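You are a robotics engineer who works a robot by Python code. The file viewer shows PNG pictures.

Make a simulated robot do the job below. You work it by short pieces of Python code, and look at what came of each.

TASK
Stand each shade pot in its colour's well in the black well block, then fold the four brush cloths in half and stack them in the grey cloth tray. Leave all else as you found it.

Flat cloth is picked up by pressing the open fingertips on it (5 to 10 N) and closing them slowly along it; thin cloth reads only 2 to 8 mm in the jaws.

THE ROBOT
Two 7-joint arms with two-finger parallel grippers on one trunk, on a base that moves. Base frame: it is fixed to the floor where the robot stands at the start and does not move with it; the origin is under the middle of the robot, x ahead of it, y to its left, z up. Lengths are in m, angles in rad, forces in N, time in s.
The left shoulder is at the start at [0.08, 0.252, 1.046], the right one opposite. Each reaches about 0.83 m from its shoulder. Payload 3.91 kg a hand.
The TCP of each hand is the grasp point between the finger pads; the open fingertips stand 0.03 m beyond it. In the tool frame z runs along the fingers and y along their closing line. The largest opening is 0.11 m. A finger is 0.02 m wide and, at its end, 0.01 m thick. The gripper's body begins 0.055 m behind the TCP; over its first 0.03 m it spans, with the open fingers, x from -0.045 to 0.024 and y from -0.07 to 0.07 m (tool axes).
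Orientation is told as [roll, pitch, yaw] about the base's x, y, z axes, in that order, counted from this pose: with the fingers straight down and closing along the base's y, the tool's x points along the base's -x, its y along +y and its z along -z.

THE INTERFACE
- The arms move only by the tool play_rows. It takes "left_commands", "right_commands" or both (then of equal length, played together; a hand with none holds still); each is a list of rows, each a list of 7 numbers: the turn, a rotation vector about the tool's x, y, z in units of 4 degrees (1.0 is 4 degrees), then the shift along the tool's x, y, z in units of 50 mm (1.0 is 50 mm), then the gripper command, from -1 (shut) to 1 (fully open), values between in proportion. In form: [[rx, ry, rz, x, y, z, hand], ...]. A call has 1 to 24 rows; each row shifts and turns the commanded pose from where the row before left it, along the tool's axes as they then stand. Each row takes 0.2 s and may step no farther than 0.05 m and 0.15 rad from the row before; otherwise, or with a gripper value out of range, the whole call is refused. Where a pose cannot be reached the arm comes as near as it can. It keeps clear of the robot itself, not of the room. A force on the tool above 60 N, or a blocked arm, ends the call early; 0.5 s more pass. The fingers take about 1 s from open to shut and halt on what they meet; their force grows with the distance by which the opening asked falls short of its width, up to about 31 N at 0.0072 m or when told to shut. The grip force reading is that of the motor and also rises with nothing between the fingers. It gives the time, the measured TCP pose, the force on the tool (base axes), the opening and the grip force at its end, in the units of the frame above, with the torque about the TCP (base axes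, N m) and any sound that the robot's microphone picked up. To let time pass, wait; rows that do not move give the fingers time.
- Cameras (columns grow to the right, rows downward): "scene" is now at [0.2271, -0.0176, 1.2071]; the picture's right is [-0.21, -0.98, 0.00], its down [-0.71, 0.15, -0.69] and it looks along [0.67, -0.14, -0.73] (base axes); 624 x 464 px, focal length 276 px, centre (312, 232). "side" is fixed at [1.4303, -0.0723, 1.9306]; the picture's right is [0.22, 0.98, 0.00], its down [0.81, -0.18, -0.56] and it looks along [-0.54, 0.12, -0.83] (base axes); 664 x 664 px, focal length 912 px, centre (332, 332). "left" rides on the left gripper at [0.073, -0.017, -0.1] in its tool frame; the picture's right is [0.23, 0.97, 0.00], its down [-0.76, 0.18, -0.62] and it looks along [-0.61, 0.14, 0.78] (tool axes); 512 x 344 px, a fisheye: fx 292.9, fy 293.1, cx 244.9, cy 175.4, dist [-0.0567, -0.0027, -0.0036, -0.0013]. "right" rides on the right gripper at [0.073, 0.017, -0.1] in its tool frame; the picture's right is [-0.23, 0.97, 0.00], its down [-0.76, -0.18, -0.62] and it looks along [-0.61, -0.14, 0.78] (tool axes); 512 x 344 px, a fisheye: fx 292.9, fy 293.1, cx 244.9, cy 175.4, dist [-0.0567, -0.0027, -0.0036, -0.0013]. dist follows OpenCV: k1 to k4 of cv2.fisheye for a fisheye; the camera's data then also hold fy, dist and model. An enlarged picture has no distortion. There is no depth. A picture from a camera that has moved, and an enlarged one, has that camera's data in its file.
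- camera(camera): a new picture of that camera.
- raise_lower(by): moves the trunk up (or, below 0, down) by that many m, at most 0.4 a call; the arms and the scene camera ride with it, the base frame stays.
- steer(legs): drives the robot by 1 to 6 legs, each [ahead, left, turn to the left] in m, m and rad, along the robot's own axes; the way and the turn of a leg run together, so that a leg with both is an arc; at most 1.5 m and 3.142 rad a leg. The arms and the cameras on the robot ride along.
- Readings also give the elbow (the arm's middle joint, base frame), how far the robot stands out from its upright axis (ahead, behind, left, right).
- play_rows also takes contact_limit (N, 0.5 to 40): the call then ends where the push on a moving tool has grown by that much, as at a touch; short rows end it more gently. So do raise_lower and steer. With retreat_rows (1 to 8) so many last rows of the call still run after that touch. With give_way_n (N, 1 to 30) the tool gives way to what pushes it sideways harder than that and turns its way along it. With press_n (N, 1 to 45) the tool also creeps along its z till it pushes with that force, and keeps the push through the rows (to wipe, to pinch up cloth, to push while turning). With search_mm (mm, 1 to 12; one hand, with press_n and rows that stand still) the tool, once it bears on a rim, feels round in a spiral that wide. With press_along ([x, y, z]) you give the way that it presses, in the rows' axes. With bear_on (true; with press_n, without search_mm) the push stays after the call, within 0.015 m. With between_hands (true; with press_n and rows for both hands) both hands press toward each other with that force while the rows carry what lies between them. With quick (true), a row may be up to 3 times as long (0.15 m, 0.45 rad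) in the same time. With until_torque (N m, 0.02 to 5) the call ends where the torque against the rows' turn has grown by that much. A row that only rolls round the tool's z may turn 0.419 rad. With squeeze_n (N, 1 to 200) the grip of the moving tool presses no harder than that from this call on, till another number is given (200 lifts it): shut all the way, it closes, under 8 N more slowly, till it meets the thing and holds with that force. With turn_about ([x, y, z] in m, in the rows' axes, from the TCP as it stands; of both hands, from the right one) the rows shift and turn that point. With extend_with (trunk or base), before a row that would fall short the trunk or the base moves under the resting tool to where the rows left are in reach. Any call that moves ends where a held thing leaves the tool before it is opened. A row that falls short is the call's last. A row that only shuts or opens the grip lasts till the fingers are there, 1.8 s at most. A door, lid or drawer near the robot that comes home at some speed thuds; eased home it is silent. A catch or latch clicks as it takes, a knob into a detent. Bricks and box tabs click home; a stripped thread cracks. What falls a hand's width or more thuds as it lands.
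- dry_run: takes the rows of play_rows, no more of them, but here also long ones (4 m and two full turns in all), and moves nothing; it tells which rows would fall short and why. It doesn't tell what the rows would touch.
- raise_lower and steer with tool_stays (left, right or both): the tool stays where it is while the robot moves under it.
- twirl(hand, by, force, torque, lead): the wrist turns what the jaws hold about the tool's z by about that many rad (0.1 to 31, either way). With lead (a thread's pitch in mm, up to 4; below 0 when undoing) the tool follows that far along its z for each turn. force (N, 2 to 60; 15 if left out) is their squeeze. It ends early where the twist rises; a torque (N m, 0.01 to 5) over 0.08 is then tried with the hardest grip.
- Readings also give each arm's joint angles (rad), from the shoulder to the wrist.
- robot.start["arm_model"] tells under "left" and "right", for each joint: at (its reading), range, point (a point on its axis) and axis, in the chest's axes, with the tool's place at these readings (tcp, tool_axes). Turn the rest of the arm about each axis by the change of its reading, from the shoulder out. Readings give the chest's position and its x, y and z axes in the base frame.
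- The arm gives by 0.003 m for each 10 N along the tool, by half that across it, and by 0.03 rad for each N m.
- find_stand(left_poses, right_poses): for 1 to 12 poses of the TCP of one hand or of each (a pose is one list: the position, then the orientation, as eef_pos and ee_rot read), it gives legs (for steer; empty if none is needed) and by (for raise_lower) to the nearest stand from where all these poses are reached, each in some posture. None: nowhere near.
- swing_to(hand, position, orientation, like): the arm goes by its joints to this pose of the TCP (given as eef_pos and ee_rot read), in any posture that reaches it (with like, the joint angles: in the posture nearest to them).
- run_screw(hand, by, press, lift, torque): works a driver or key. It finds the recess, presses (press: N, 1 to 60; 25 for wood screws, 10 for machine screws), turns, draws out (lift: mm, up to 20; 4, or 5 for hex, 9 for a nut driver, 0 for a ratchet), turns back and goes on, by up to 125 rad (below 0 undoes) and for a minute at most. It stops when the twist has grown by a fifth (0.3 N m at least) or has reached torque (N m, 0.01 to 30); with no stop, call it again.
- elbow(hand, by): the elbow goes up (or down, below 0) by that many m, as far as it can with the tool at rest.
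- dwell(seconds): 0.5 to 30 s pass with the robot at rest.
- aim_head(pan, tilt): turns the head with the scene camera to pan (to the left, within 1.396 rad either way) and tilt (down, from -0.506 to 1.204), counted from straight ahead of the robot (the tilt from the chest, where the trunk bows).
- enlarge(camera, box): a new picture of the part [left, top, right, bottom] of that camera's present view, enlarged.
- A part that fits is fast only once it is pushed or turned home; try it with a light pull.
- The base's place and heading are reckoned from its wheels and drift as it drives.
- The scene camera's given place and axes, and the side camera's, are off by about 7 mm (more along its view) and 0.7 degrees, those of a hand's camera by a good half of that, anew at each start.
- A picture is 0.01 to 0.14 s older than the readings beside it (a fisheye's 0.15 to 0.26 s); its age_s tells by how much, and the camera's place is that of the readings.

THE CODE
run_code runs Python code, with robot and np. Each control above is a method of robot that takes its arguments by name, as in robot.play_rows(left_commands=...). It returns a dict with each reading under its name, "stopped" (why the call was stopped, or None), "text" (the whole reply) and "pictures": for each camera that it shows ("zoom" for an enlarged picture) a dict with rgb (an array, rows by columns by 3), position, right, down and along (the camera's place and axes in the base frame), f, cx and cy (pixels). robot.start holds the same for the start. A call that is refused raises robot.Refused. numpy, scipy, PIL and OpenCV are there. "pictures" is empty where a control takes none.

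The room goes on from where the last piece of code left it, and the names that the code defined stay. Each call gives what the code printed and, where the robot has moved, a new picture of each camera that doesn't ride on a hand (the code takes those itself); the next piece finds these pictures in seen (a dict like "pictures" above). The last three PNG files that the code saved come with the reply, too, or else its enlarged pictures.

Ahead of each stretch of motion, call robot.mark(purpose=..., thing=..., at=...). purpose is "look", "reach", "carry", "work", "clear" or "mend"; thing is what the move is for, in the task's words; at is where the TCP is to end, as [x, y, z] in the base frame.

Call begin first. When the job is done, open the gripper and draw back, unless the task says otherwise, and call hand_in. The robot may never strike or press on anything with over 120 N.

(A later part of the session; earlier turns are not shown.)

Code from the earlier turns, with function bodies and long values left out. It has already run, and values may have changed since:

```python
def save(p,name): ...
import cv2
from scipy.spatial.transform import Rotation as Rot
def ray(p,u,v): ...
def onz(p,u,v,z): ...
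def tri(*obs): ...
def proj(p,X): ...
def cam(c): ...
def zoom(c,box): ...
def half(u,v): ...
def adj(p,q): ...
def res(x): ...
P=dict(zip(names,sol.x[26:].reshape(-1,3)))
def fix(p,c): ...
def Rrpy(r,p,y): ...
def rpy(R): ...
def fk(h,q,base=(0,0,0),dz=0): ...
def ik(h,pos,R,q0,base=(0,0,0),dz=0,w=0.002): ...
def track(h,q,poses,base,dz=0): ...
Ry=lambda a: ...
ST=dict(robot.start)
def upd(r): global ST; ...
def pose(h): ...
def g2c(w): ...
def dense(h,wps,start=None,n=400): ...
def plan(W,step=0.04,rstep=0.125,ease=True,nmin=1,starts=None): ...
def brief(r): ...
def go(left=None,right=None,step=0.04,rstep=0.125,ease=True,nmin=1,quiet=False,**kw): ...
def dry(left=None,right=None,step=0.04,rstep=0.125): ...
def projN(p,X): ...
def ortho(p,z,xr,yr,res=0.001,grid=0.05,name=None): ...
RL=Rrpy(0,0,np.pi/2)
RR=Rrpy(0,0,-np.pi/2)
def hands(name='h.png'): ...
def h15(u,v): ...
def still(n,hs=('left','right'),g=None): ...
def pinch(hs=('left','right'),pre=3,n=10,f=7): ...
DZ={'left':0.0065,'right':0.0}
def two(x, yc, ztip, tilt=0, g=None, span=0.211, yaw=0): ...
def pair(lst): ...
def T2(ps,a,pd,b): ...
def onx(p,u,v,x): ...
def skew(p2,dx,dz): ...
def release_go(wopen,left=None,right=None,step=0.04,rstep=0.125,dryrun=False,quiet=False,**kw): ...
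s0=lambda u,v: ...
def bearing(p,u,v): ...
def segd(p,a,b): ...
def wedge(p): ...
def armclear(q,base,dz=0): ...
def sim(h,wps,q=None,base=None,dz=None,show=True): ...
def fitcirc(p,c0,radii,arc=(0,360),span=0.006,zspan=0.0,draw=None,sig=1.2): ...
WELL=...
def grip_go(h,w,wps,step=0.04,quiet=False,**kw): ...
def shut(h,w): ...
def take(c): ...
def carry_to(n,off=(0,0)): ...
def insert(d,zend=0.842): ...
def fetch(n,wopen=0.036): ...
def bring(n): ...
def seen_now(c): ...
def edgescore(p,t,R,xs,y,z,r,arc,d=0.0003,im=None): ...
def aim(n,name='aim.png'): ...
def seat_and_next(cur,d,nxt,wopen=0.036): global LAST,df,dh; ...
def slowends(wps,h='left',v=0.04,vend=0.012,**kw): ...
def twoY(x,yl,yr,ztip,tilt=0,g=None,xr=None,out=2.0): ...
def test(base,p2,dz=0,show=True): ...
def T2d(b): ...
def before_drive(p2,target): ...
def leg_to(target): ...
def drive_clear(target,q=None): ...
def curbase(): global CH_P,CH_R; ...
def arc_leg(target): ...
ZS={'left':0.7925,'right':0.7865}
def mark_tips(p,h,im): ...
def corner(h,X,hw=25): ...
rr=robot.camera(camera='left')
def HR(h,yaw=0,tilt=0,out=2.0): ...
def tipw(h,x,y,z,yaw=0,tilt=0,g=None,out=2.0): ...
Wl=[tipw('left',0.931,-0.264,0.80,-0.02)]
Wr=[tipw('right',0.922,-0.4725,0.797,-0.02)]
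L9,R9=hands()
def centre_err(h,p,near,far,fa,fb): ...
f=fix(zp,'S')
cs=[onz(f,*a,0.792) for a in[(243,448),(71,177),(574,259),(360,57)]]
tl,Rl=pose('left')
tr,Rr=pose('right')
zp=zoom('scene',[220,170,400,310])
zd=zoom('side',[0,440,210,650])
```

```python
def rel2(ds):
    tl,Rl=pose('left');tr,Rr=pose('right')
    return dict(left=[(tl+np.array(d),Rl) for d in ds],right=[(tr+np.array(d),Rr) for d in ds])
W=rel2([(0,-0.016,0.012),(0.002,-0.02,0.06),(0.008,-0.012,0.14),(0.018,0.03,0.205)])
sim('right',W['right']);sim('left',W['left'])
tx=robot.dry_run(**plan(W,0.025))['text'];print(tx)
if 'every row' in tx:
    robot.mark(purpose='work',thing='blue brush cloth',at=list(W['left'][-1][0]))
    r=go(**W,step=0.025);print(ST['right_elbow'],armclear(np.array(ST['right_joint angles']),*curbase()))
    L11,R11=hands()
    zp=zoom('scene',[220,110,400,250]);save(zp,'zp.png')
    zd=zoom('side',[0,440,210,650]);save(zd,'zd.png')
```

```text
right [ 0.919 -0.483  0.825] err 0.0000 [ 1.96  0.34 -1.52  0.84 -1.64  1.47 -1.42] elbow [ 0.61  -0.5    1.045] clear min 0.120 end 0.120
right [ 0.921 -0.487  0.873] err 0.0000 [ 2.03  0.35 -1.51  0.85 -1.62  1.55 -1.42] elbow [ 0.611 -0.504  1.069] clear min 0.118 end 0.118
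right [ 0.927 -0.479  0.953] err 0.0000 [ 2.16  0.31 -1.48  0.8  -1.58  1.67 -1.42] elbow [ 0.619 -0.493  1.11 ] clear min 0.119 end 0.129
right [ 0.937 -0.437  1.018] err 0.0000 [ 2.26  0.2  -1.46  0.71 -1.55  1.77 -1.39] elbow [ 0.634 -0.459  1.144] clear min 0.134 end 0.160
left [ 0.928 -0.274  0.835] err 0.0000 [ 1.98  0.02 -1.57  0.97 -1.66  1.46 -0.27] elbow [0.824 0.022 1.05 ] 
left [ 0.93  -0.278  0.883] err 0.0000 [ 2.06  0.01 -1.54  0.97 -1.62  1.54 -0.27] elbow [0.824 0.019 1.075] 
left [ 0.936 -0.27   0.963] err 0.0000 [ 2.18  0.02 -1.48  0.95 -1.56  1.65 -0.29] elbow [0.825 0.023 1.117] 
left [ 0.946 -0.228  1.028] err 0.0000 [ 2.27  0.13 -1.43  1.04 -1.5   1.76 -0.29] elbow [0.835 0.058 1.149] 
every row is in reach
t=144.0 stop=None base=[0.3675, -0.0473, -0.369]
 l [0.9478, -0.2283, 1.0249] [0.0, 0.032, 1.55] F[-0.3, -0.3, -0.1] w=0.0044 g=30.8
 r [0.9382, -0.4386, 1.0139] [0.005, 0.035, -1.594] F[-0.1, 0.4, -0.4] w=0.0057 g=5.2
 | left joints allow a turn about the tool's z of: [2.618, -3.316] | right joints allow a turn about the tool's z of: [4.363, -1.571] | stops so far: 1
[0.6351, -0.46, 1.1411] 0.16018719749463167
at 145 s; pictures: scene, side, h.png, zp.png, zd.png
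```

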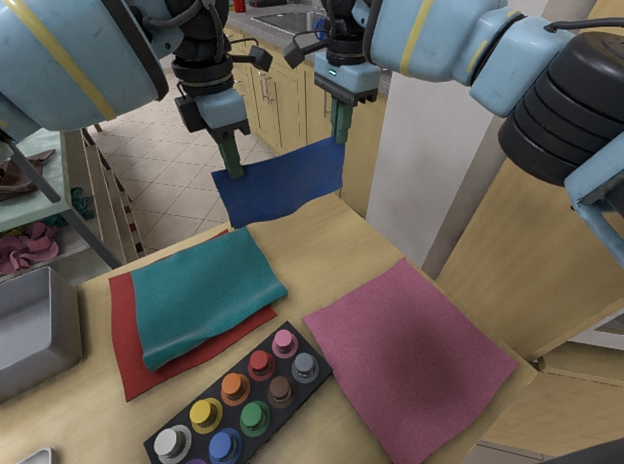

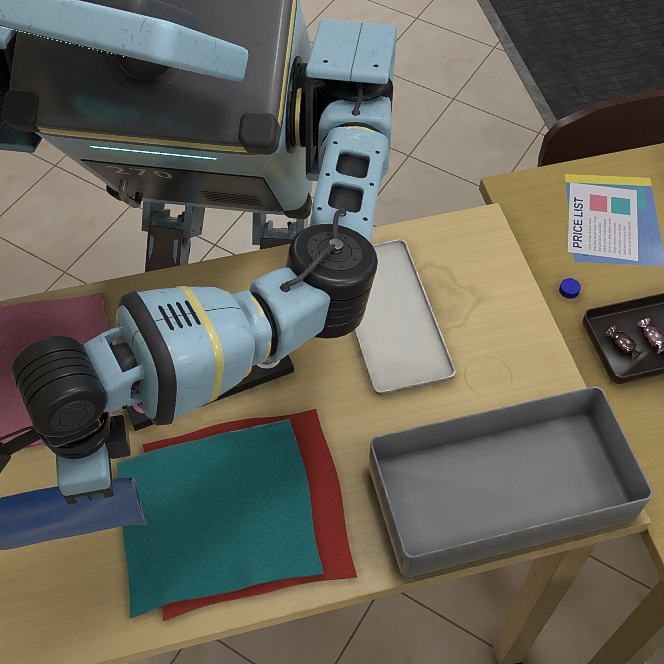

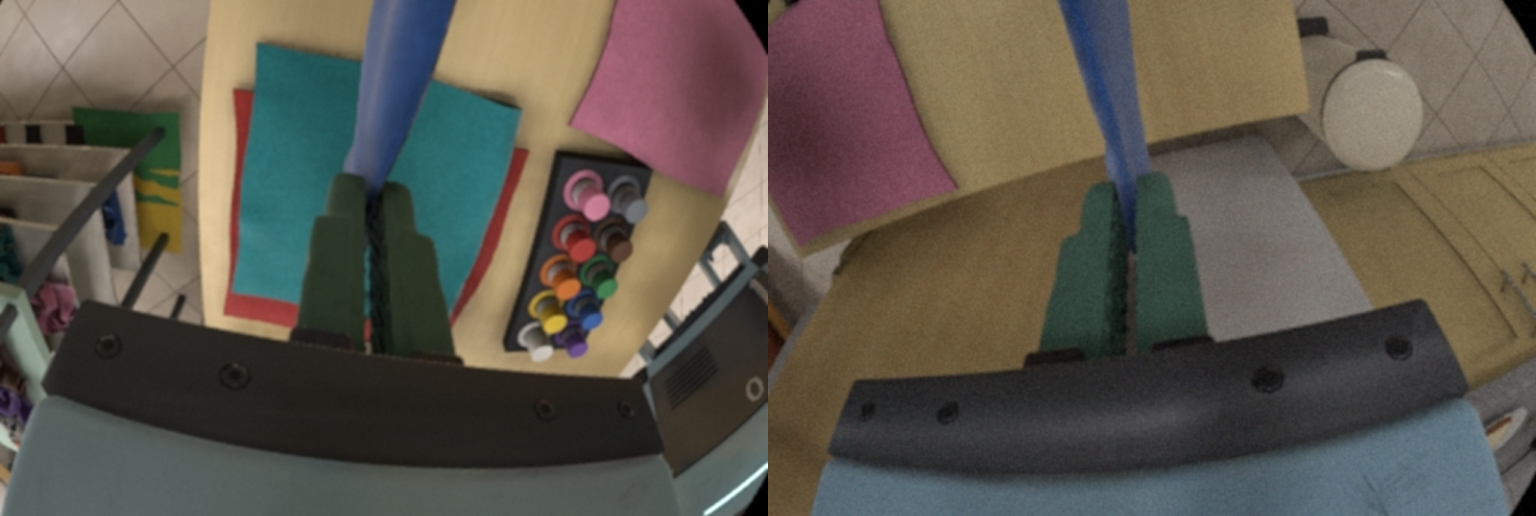

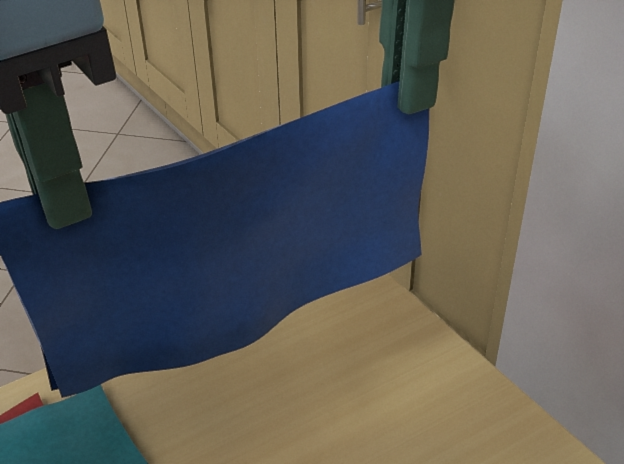

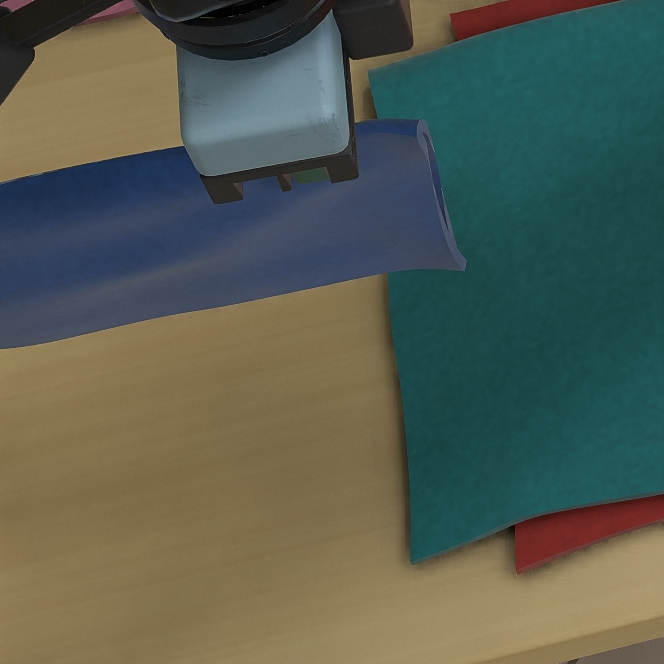

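```python
f=fix(zp,'S');print(tri((f,50,389),(fix(zd,'D'),466,268)),onx(f,62,396,0.94),onx(f,421,255,0.94),onx(f,0,203,0.94),onx(f,428,80,0.94),onx(f,72,225,0.93))
TB=(0.36,0.0,0.25)
test(TB,twoY(1.025,0.365,0.157,0.9,30));test(TB,twoY(0.925,0.365,0.157,0.81,0));test(TB,twoY(0.918,0.025,-0.183,0.79,0))
print(drive_clear(TB),arc_leg(TB))
robot.mark(purpose='carry',thing='blue brush cloth',at=[0.94,0.19,1.025])
r=upd(robot.steer(legs=[arc_leg(TB)]));brief(r)
zp=zoom('scene',[60,110,400,365]);save(zp,'zp.png')
zd=zoom('side',[220,380,480,640]);save(zd,'zd.png')
```

```text
(array([ 0.9537, -0.1983,  0.8797]), [0.0023, 0.0023]) [ 0.94   -0.2034  0.8847] [ 0.94   -0.4543  0.8757] [ 0.94   -0.2023  1.0127] [ 0.94   -0.4471  1.0013] [ 0.93   -0.2292  0.9959]
[0.36 0.   0.25] L err 0.000 d 0.561 q2 0.52 | R err 0.000 d 0.567 q2 0.06 | clear 0.346
[0.36 0.   0.25] L err 0.000 d 0.573 q2 0.47 | R err 0.000 d 0.577 q2 0.05 | clear 0.346
[0.36 0.   0.25] L err 0.000 d 0.602 q2 -0.22 | R err 0.000 d 0.436 q2 1.01 | clear 0.260
[np.float64(0.16), np.float64(0.21), np.float64(0.255), np.float64(0.292), np.float64(0.323), np.float64(0.346)] [-0.010465704664991273, 0.047525430784147456, 0.619]
t=147.4 stop=None base=[0.3544, 0.0019, 0.264]
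 l [0.9353, 0.1981, 1.0249] [0.0, 0.033, 2.187] F[-0.5, 0.0, -0.1] w=0.0041 g=31.3
 r [1.0527, 0.0232, 1.0133] [0.005, 0.035, -0.96] F[-0.3, 0.3, -0.4] w=0.0055 g=5.3
 | stops so far: 1
at 148 s; pictures: scene, side, zp.png, zd.png
```

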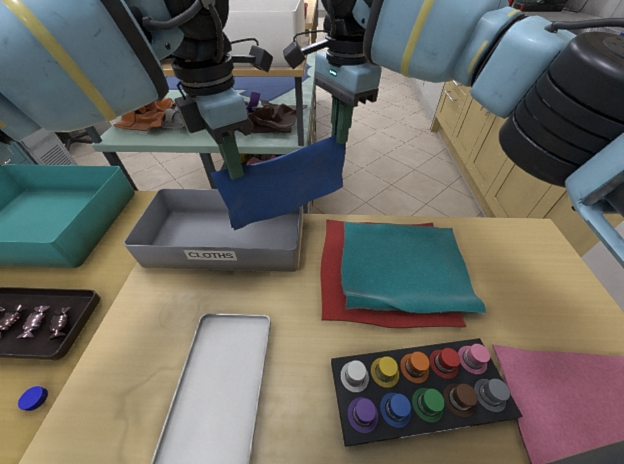

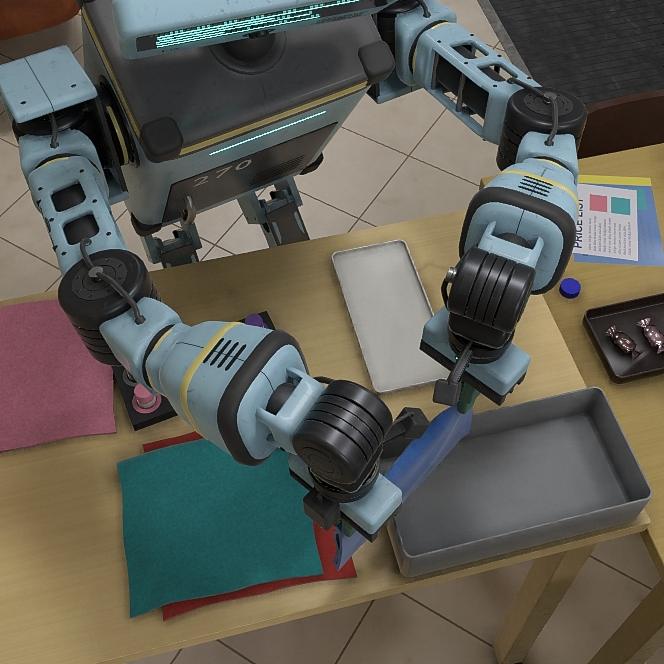

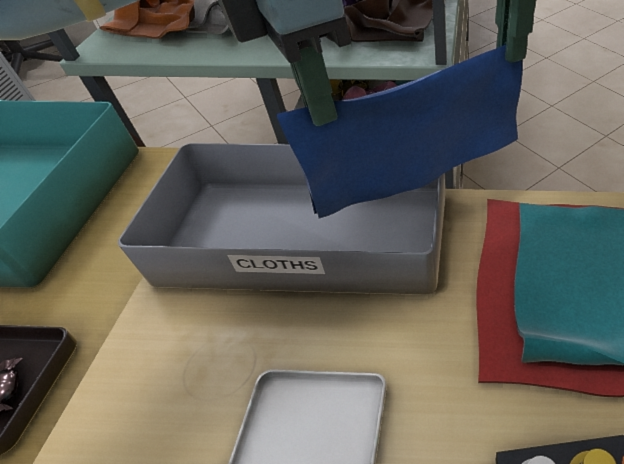

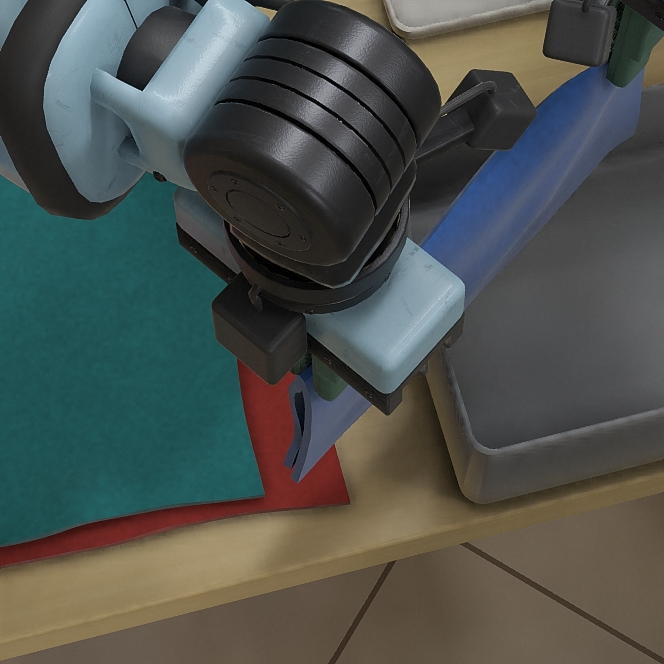

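```python
f=fix(zp,'S')
for a in[(119,243),(128,246),(425,252),(436,247),(183,147),(192,144),(280,145)]: print(a,onz(f,*a,0.861))
print('floor',[onz(f,*a,0.792) for a in[(205,184),(300,185),(160,288),(430,292)]])
print('red',[onz(f,*a,0.792) for a in[(479,381),(488,199)]],P['redNL'],P['redFL'])
Sn=fix(seen['scene'],'S');print('pots',onz(Sn,357.5,372,0.836),WELL['white'],onz(Sn,481,353,0.836),WELL['pink'])
fd=fix(zd,'D');print('right end',tri((f,517,140),(fd,286,464)),onz(fd,297,481,0.878))
```

```text
(119, 243) [0.889  0.4232 0.861 ]
(128, 246) [0.8856 0.4118 0.861 ]
(425, 252) [0.8947 0.1064 0.861 ]
(436, 247) [0.9019 0.0959 0.861 ]
(183, 147) [1.046  0.4257 0.861 ]
(192, 144) [1.0524 0.417  0.861 ]
(280, 145) [1.0563 0.306  0.861 ]
floor [array([1.0528, 0.4274, 0.792 ]), array([1.0578, 0.2979, 0.792 ]), array([0.8823, 0.4081, 0.792 ]), array([0.894 , 0.1047, 0.792 ])]
red [array([0.793 , 0.0466, 0.792 ]), array([1.0448, 0.0439, 0.792 ])] [0.7919 0.0483 0.7924] [1.0446 0.0464 0.7936]
pots [ 0.6972 -0.006   0.836 ] (0.6993, -0.0045) [ 0.7337 -0.1876  0.836 ] (0.7345, -0.185)
right end (array([1.0513, 0.013 , 0.8849]), [0.0, 0.0]) [1.0579 0.0168 0.878 ]
at 148 s; pictures: none, as the robot has not moved
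```

```python
OFF={'left':np.array([0.003,0,0.001]),'right':np.array([-0.002,0,-0.007])}
def tips(h):
    t,R=pose(h);return t+R@[0,0,0.03]
def duo(x,yc,z,tilt=0,yaw=0,span=0.209,g=None,out=2.0,dzl=0,dxl=0):
    res=[]
    for h,s in(('left',1),('right',-1)):
        R=HR(h,yaw,tilt,out);tp=np.array([x,yc,z])+Rot.from_euler('z',yaw).as_matrix()@[s*dxl/2,s*span/2,s*dzl/2]+OFF[h]
        res.append((tp-R@[0,0,0.03],R,g))
    return res
print(tips('left'),tips('right'),np.linalg.norm((tips('left')-tips('right'))[:2]))
TY=0.024;TC=0.254
W=pair([duo(0.998,0.17,0.997,8,0.38),duo(1.005,0.235,0.997,17,0.12),duo(1.018,TC,0.975,23,TY),duo(1.03,TC,0.925,26,TY)])
sim('left',W['left']);sim('right',W['right'])
tx=robot.dry_run(**plan(W,0.025,0.08))['text'];print(tx)
if 'every row' in tx:
    robot.mark(purpose='carry',thing='blue brush cloth',at=list(duo(0.938,TC,0.818,15,TY)[0][0]))
    r=go(**W,step=0.025,rstep=0.08)
    L12,R12=hands()
    zp=zoom('scene',[100,130,340,310]);save(zp,'zp.png')
    zd=zoom('side',[360,350,664,654]);save(zd,'zd.png')
```

```text
[0.9359 0.1973 0.9949] [1.0522 0.0241 0.9833] 0.2086064523762416
left [0.958 0.266 1.028] err 0.0000 [ 2.27  0.25 -1.45  1.06 -1.6   1.68 -0.64] elbow [0.662 0.398 1.148] 
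left [0.987 0.339 1.027] err 0.0000 [ 2.25  0.36 -1.45  1.04 -1.66  1.52 -1.05] elbow [0.645 0.433 1.14 ] 
left [1.007 0.359 1.004] err 0.0000 [ 2.19  0.4  -1.44  1.04 -1.7   1.37 -1.18] elbow [0.64  0.445 1.122] 
left [1.017 0.359 0.953] err 0.0000 [ 2.11  0.42 -1.46  1.07 -1.77  1.24 -1.16] elbow [0.639 0.45  1.095] 
right [1.031 0.07  1.02 ] err 0.0000 [ 2.25  0.23 -1.44  0.95 -1.6   1.65 -0.96] elbow [ 0.822 -0.182  1.141] clear min 0.348 end 0.348
right [1.007 0.129 1.019] err 0.0000 [ 2.26  0.15 -1.48  1.07 -1.73  1.57 -0.51] elbow [ 0.817 -0.156  1.145] clear min 0.348 end 0.348
right [1.007 0.148 0.996] err 0.0000 [ 2.24  0.11 -1.54  1.11 -1.84  1.51 -0.33] elbow [ 0.816 -0.144  1.136] clear min 0.348 end 0.348
right [1.017 0.148 0.945] err 0.0000 [ 2.17  0.12 -1.59  1.14 -1.93  1.41 -0.29] elbow [ 0.819 -0.147  1.11 ] clear min 0.348 end 0.348
every row is in reach
t=152.5 stop=None base=[0.3544, 0.0019, 0.264]
 l [1.0173, 0.359, 0.9528] [-0.454, 0.03, 1.58] F[-0.7, 0.0, 0.1] w=0.0039 g=31.0
 r [1.0167, 0.1483, 0.945] [0.454, 0.031, -1.529] F[-0.1, 0.0, -0.4] w=0.0055 g=5.0
 | left joints allow a turn about the tool's z of: [1.745, -4.189] | right joints allow a turn about the tool's z of: [3.665, -2.618] | stops so far: 1
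at 153 s; pictures: scene, side, h.png, zp.png, zd.png
```

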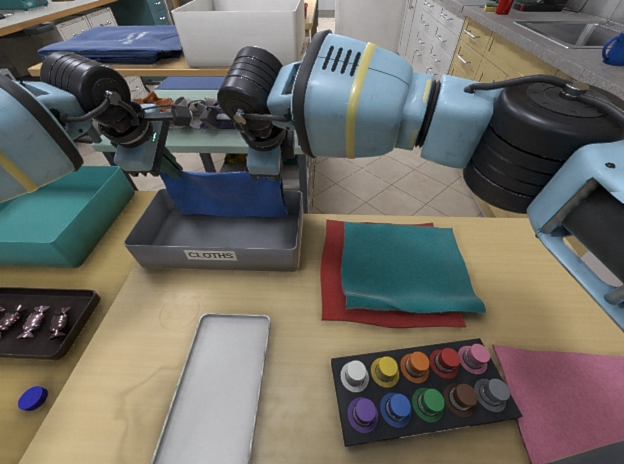

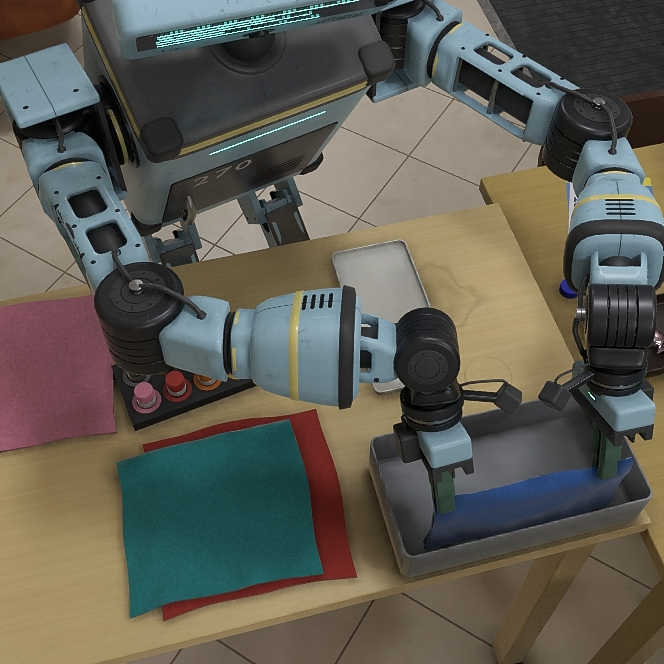

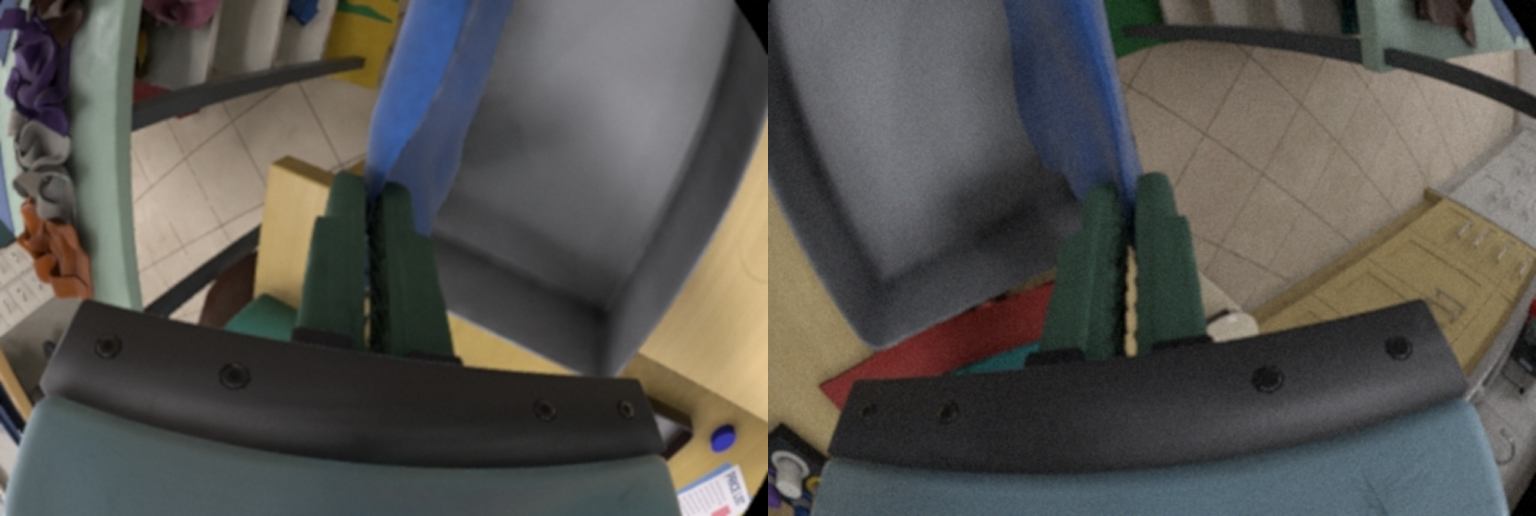

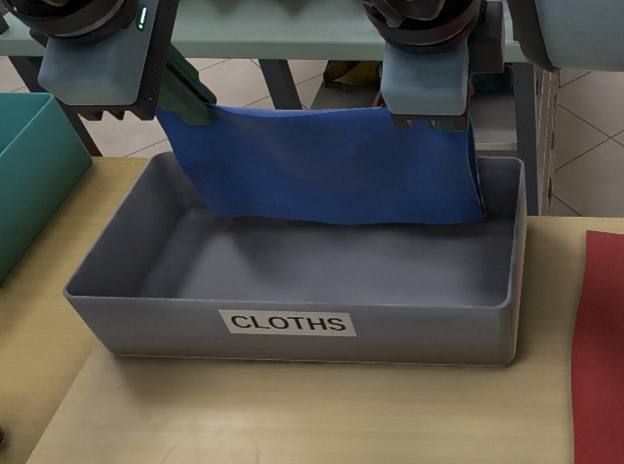

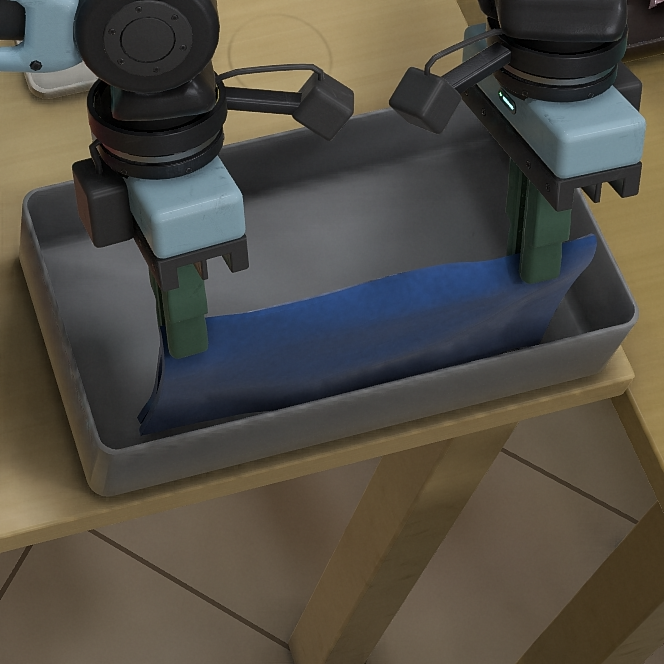

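```python
print('L near rim',[onz(L12,*h15(*a),0.862) for a in[(622,366),(680,277),(740,180)]],'end',onz(L12,*h15(520,345),0.862))
print('R near rim',[onz(R12,*h15(*a),0.854) for a in[(855,330),(815,262),(778,192)]],'end',onz(R12,*h15(950,315),0.854))
f=fix(zp,'S');fd=fix(zd,'D')
print('bottom right',tri((f,485,220),(fd,139,418)),'bottom left',onx(f,215,218,1.03),onx(f,350,223,1.03))
print('tips by side',onz(fd,188,354,0.927),onz(fd,540,279,0.927),tips('right'),tips('left'))
print('rim by side',[onz(fd,*a,0.861) for a in[(30,190),(290,133)]])
```

```text
L near rim [array([0.8892, 0.4128, 0.862 ]), array([0.8936, 0.3518, 0.862 ]), array([0.8908, 0.2937, 0.862 ])] end [0.9476 0.4312 0.862 ]
R near rim [array([0.8881, 0.1137, 0.854 ]), array([0.8897, 0.1572, 0.854 ]), array([0.8888, 0.1975, 0.854 ])] end [0.9407 0.0972 0.854 ]
bottom right (array([1.027 , 0.1368, 0.8177]), [0.0018, 0.0018]) bottom left [1.03   0.3862 0.8039] [1.03   0.2602 0.8042]
tips by side [1.0375 0.1537 0.927 ] [1.0381 0.3553 0.927 ] [1.0298 0.1497 0.9181] [1.0305 0.3583 0.9259]
rim by side [array([0.8891, 0.1062, 0.861 ]), array([0.8864, 0.2717, 0.861 ])]
at 153 s; pictures: none, as the robot has not moved
```

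```python
def drape(z0,xe=0.938,yc=None,yaw=None,x0=1.03,tilt_e=15,he=0.026,**k):
    yc=TC if yc is None else yc;yaw=TY if yaw is None else yaw
    return pair([duo(x0-0.004,yc,z0+0.116,26,yaw,**k),duo(x0-0.02,yc,z0+0.096,24,yaw,**k),duo((x0-0.02+xe)/2-0.002,yc,z0+0.056,20,yaw,**k),duo(xe,yc,z0+he,tilt_e,yaw,**k)])
W=drape(0.792)
tx=robot.dry_run(**plan(W,0.014))['text'];print(tx)
if 'every row' in tx:
    r=go(**W,step=0.014)
    L13,R13=hands()
    zp=zoom('scene',[100,130,340,310]);save(zp,'zp.png')
    zd=zoom('side',[360,350,664,654]);save(zd,'zd.png')
```

```text
every row is in reach
t=155.7 stop=None base=[0.3544, 0.0019, 0.264]
 l [0.9307, 0.3592, 0.8483] [-0.264, 0.036, 1.583] F[-0.5, 0.0, 0.0] w=0.0039 g=30.8
 r [0.9313, 0.1486, 0.8396] [0.264, 0.033, -1.54] F[0.1, -0.1, -0.1] w=0.0055 g=5.5
 | left joints allow a turn about the tool's z of: [1.92, -4.014] | right joints allow a turn about the tool's z of: [3.491, -2.967] | stops so far: 1
at 156 s; pictures: scene, side, h.png, zp.png, zd.png
```

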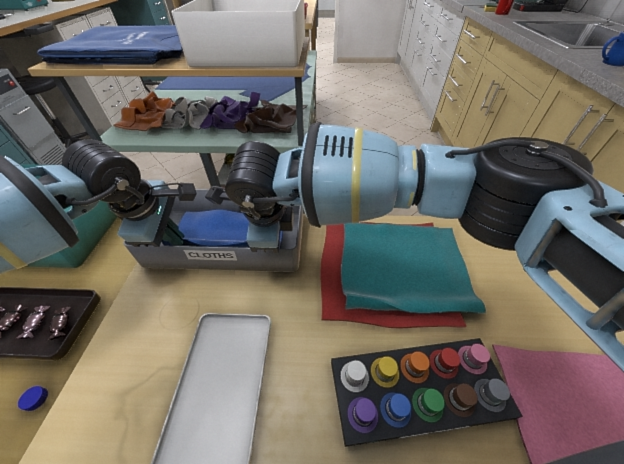

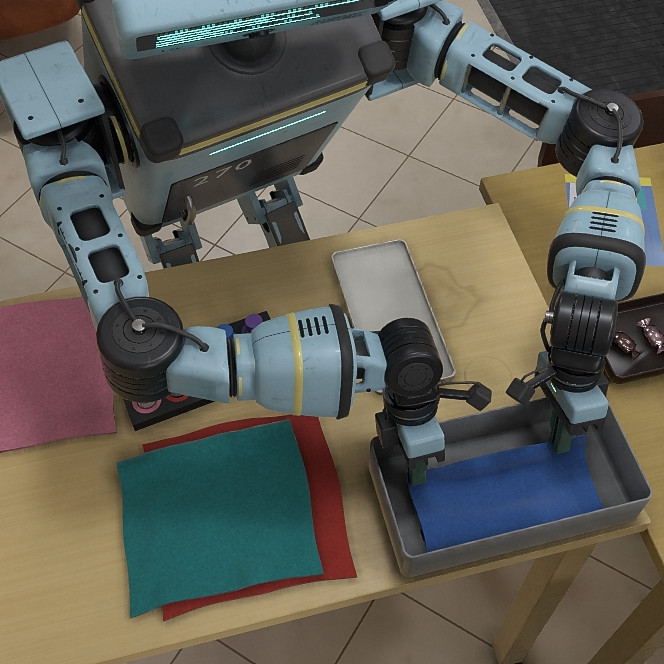

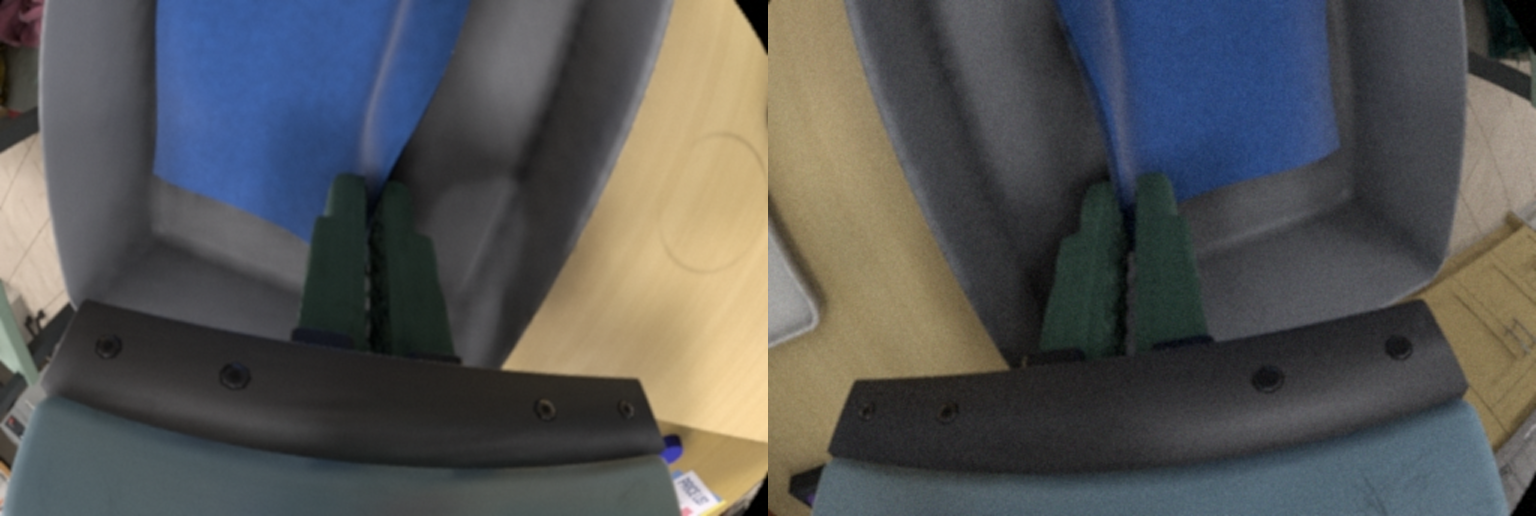

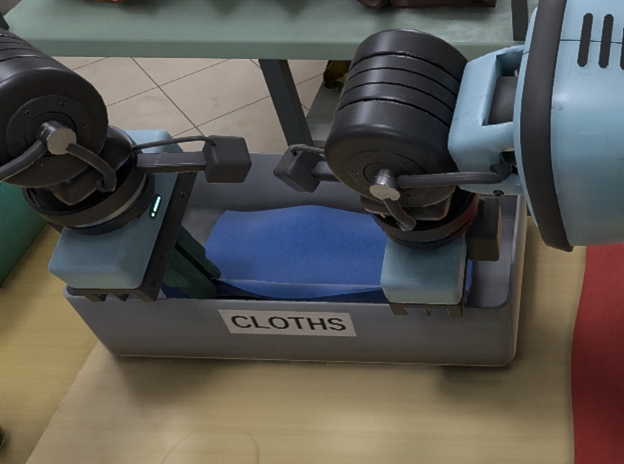

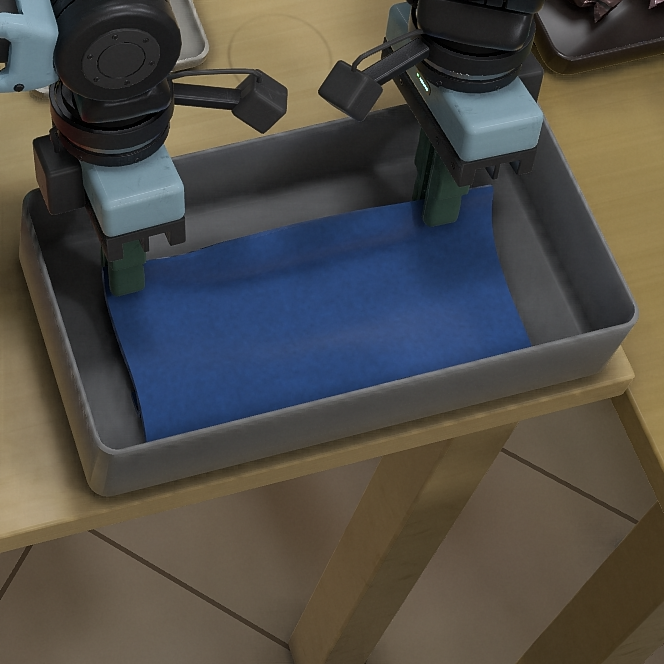

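```python
TS=(0.36,-0.035,-0.31)
test(TS,twoY(0.915,-0.225,-0.434,0.787));test(TS,twoY(0.908,-0.016,-0.226,0.787))
pre=before_drive(duo(0.908,-0.121,0.89,0,0,span=0.215,g=0.05),TS)
W=pair([duo(0.94,TC,0.85,13,TY),duo(0.935,TC,0.888,8,0.1,g=0.025,span=0.213),pre])
sim('left',W['left']);sim('right',W['right'])
if release_go(0.018,**W,dryrun=True,step=0.025,rstep=0.1):
    robot.mark(purpose='clear',thing='blue brush cloth',at=list(pre[0][0]))
    r=release_go(0.018,**W,step=0.025,rstep=0.1)
    zp=zoom('scene',[100,150,320,310]);save(zp,'zp.png')
    zd=zoom('side',[360,350,664,654]);save(zd,'zd.png')
```

```text
[ 0.36 -0.04 -0.31] L err 0.000 d 0.573 q2 0.06 | R err 0.000 d 0.583 q2 0.43 | clear 0.124
[ 0.36 -0.04 -0.31] L err 0.000 d 0.448 q2 0.69 | R err 0.000 d 0.563 q2 0.13 | clear 0.203
left [0.934 0.359 0.88 ] err 0.0000 [ 2.02  0.57 -1.5   1.34 -1.73  1.36 -1.04] elbow [0.608 0.488 1.066] 
left [0.923 0.361 0.919] err 0.0000 [ 2.09  0.55 -1.49  1.31 -1.65  1.5  -0.98] elbow [0.612 0.484 1.087] 
left [0.805 0.32  0.921] err 0.0000 [ 2.08  0.73 -1.48  1.81 -1.56  1.62 -0.19] elbow [0.568 0.526 1.087] 
right [0.934 0.148 0.872] err 0.0000 [ 2.05  0.16 -1.59  1.34 -1.84  1.47 -0.14] elbow [ 0.822 -0.16   1.07 ] clear min 0.348 end 0.348
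right [0.94  0.147 0.911] err 0.0000 [ 2.09  0.15 -1.52  1.26 -1.72  1.54 -0.31] elbow [ 0.822 -0.157  1.087] clear min 0.348 end 0.348
right [0.919 0.135 0.913] err 0.0000 [ 2.08  0.17 -1.49  1.25 -1.59  1.61 -0.8 ] elbow [ 0.823 -0.162  1.084] clear min 0.348 end 0.348
11 every row is in reach
t=158.5 stop=None base=[0.3544, 0.0019, 0.264]
 l [0.8048, 0.3203, 0.9208] [-0.005, 0.033, 2.145] F[-0.4, 0.0, 0.2] w=0.0490 g=0.2
 r [0.9183, 0.1344, 0.9133] [0.003, 0.039, -0.998] F[0.2, -0.2, -0.2] w=0.0485 g=0.1
 | left joints allow a turn about the tool's z of: [2.793, -3.142] | right joints allow a turn about the tool's z of: [3.665, -2.094] | stops so far: 1
at 159 s; pictures: scene, side, zp.png, zd.png
```

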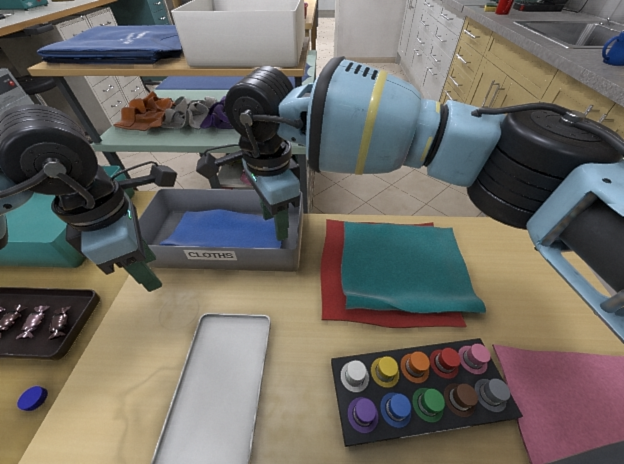

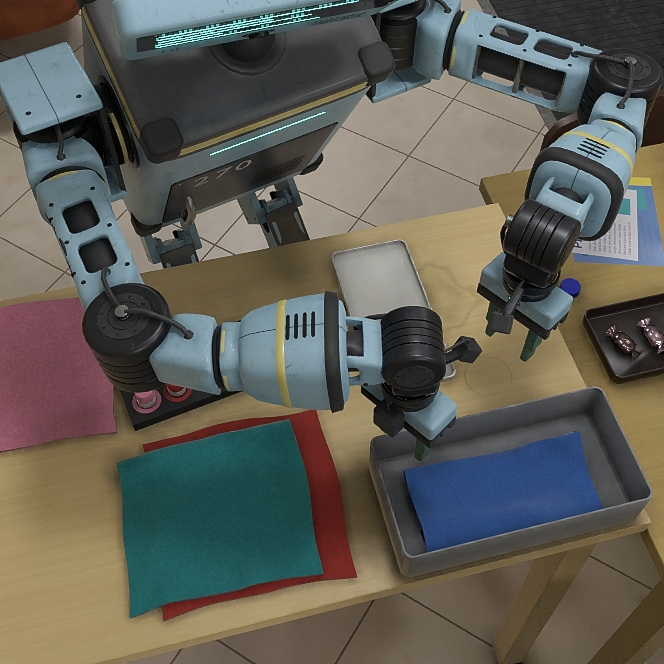

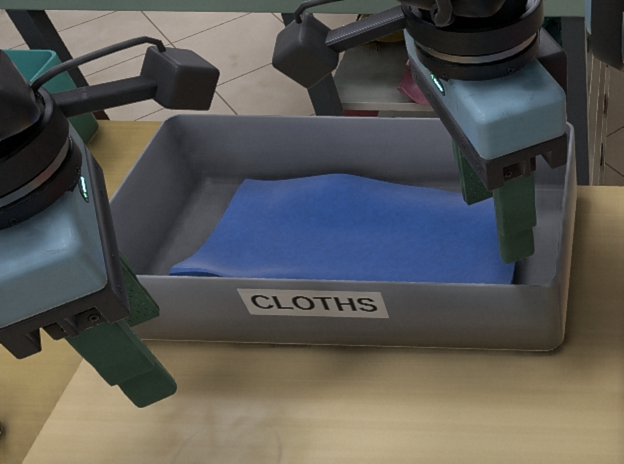

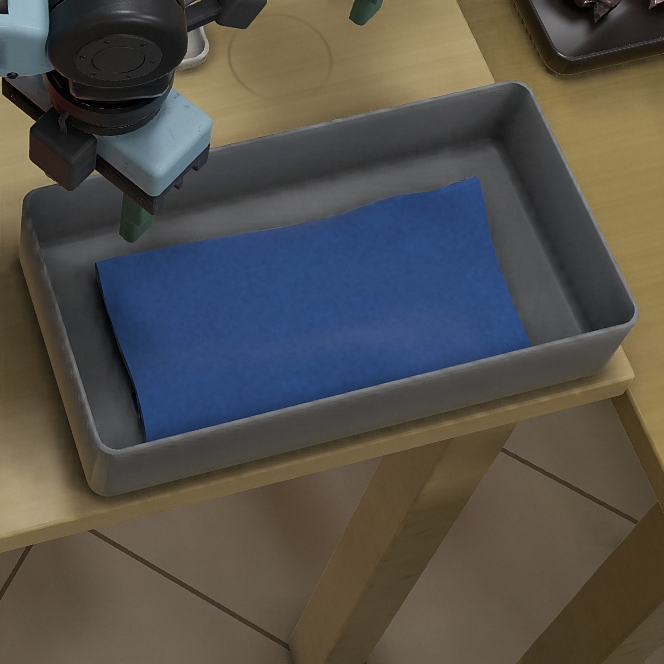

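```python
za=zoom('scene',[160,190,290,260]);save(za,'za.png')
zb=zoom('side',[395,460,495,560]);zc=zoom('side',[530,420,630,520]);save(np.hstack([zb['rgb'],zc['rgb']]),'zz.png')
L14,R14=hands()
f=fix(zp,'S');fd=fix(zd,'D')
print([onz(f,*a,0.798) for a in[(246,179),(280,180),(340,174),(420,186),(470,190)]])
print([onz(fd,*a,0.80) for a in[(95,263),(290,228),(477,178),(146,440),(530,347)]])
```

```text
[array([1.0474, 0.384 , 0.798 ]), array([1.0478, 0.3544, 0.798 ]), array([1.058 , 0.3053, 0.798 ]), array([1.0469, 0.2331, 0.798 ]), array([1.0444, 0.19  , 0.798 ])]
[array([0.9169, 0.1432, 0.8   ]), array([0.9208, 0.2694, 0.8   ]), array([0.9135, 0.3974, 0.8   ]), array([1.0344, 0.1422, 0.8   ]), array([1.0296, 0.3859, 0.8   ])]
at 159 s; pictures: za.png, zz.png, h.png
```

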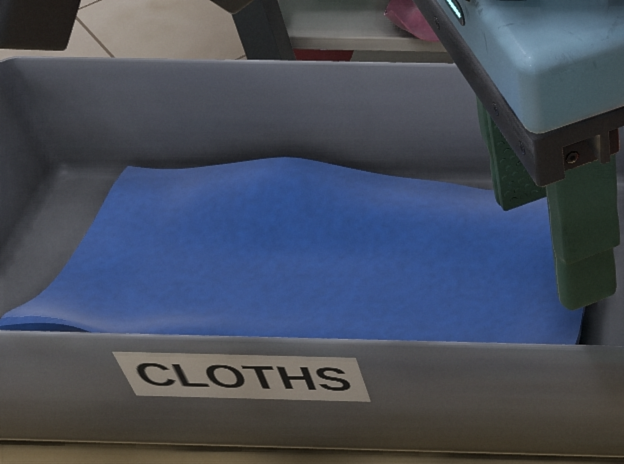

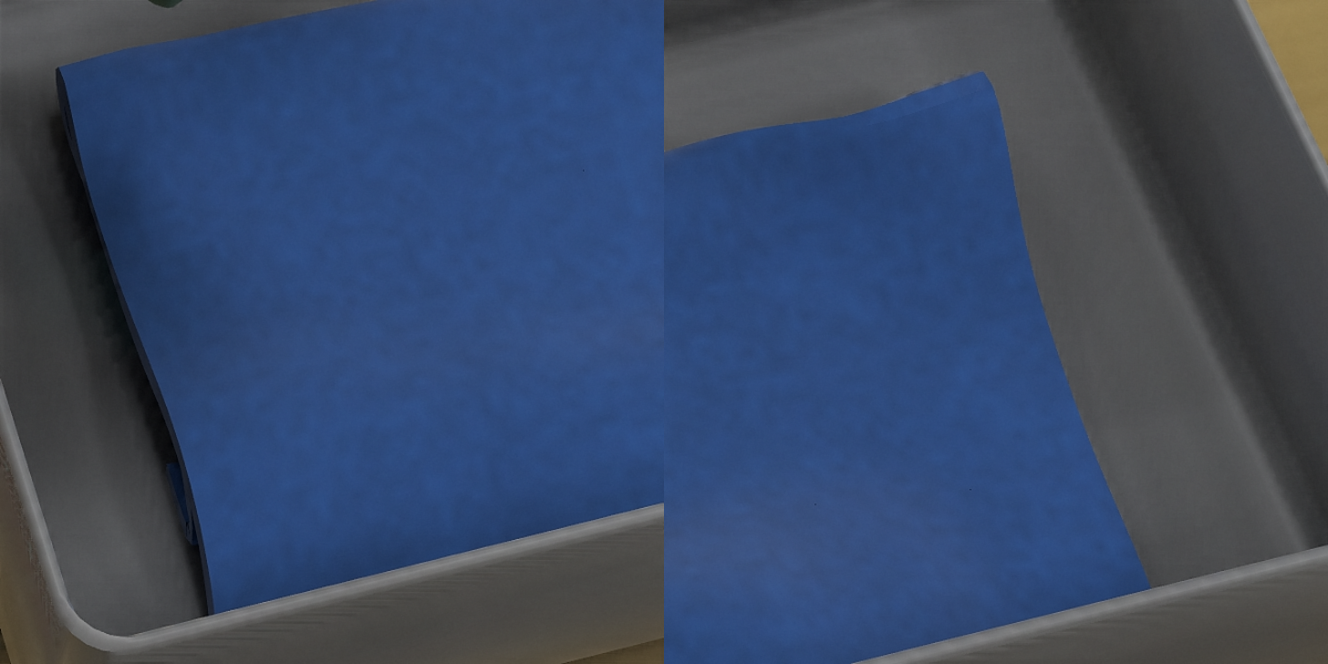

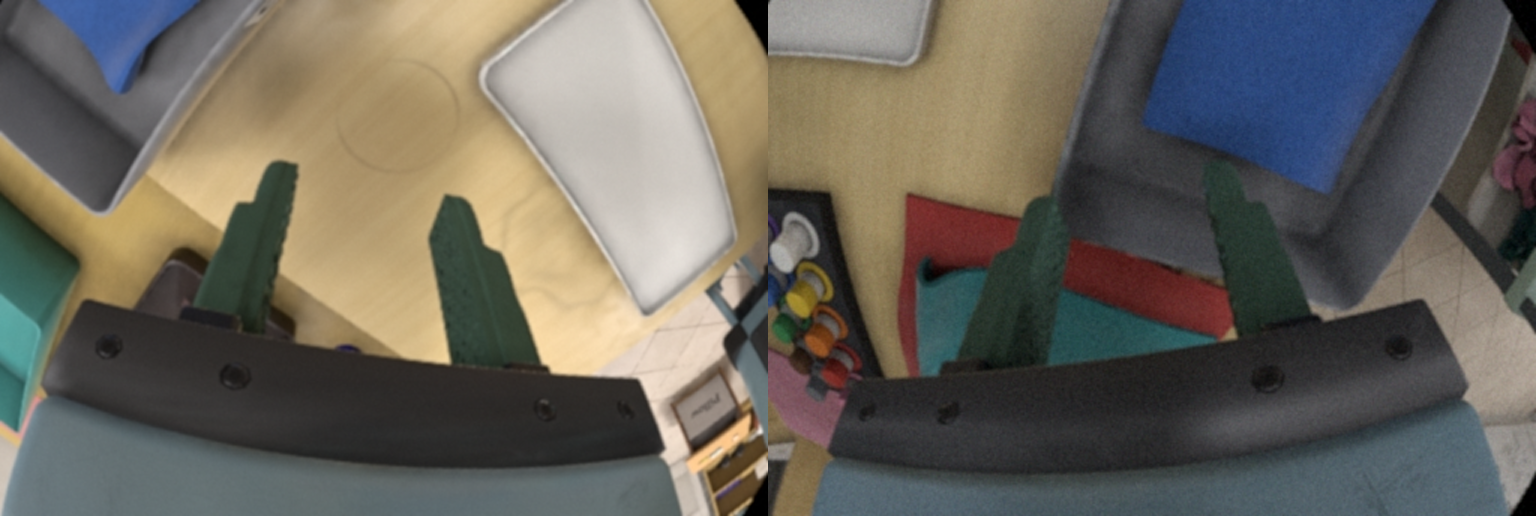

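```python
zb=zoom('side',[400,510,450,560]);im=np.clip((zb['rgb']/255.)**0.6*300,0,255).astype('u1')
zc=zoom('side',[570,470,620,520]);im2=np.clip((zc['rgb']/255.)**0.6*300,0,255).astype('u1')
save(np.hstack([im,im2]),'zz.png')
zr_=zoom('right',[240,0,440,150]);save(np.clip((zr_['rgb']/255.)**0.7*300,0,255).astype('u1'),'zr.png')
zl_=zoom('left',[0,0,150,100]);save(np.clip((zl_['rgb']/255.)**0.7*300,0,255).astype('u1'),'zl.png')
```

```text
at 159 s; pictures: zz.png, zr.png, zl.png
```

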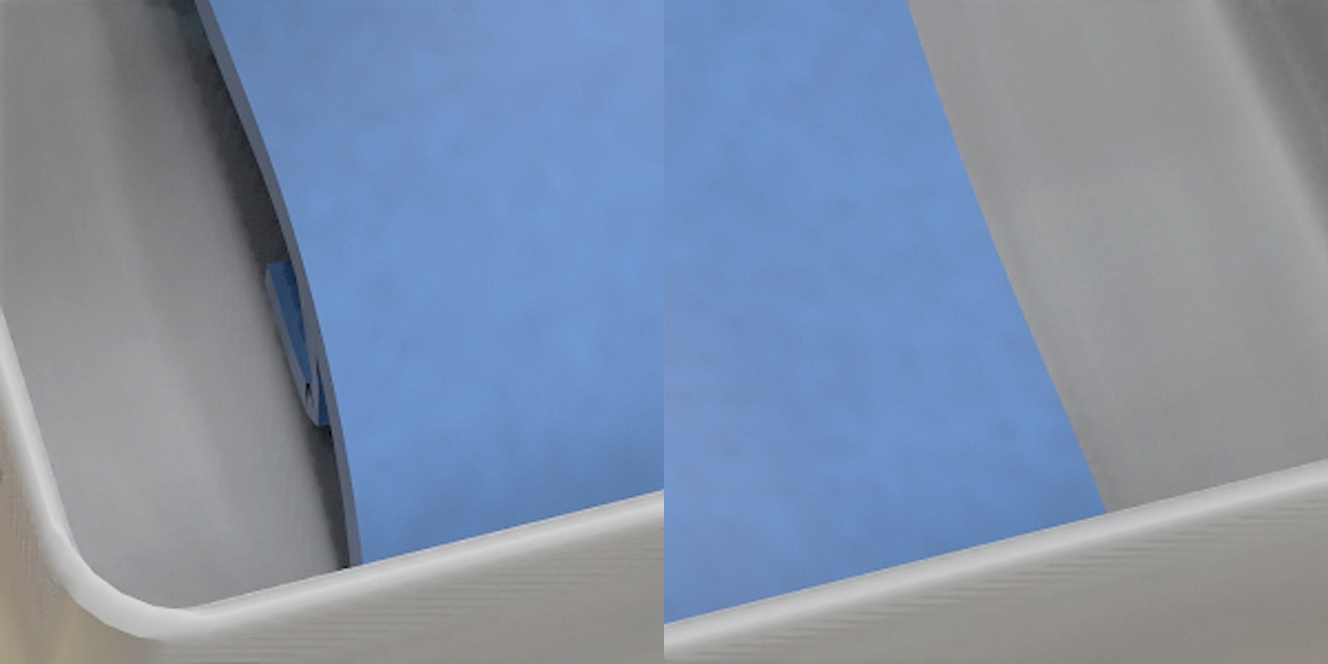

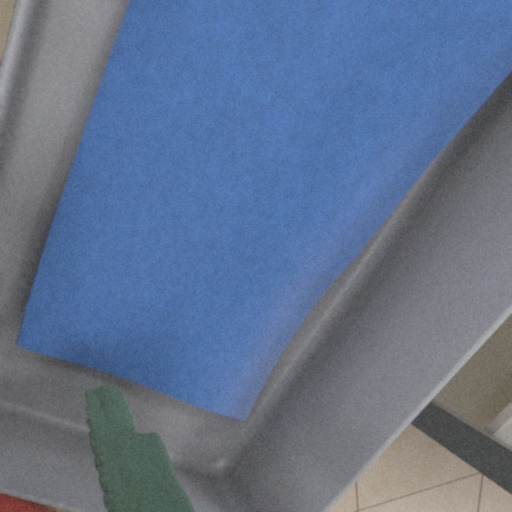

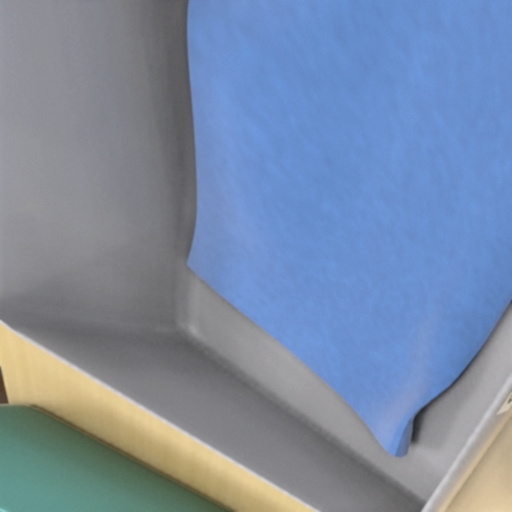

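```python
za=zoom('side',[395,455,435,495]);zb=zoom('side',[550,420,590,460])
br=lambda p:np.clip((p['rgb']/255.)**0.6*300,0,255).astype('u1')
save(np.hstack([br(za),br(zb)]),'zz.png')
zc=zoom('left',[45,15,125,75]);ze=zoom('right',[225,45,295,115]);zf=zoom('scene',[155,225,195,255])
save(np.hstack([cv2.resize(br(p),(int(p['rgb'].shape[1]*460/p['rgb'].shape[0]),460)) for p in(zc,ze,zf)]),'zr.png');print([p['rgb'].shape for p in(zc,ze,zf)])
print('right fold corner',tri((R14,*h15(1143,125)),(fd,95,263)),'far',onz(R14,*h15(1328,192),0.79))
print('left fold corner',tri((L14,*h15(122,92)),(fd,477,178)),tri((f,170,273),(fd,477,178)))
print('tuck',onz(fix(zoom('side',[400,510,450,560]),'D'),268,265,0.795),onz(fix(zoom('side',[400,510,450,560]),'D'),318,428,0.795))
```

```text
[(512, 512, 3), (512, 512, 3), (464, 624, 3)]
right fold corner (array([0.921 , 0.1405, 0.8106]), [0.0009, 0.0009]) far [1.0445 0.1374 0.79  ]
left fold corner (array([0.9216, 0.3898, 0.8174]), [0.0003, 0.0003]) (array([0.9233, 0.3877, 0.8201]), [0.0013, 0.0013])
tuck [1.0025 0.1428 0.795 ] [1.0198 0.1429 0.795 ]
at 159 s; pictures: zz.png, zr.png
```

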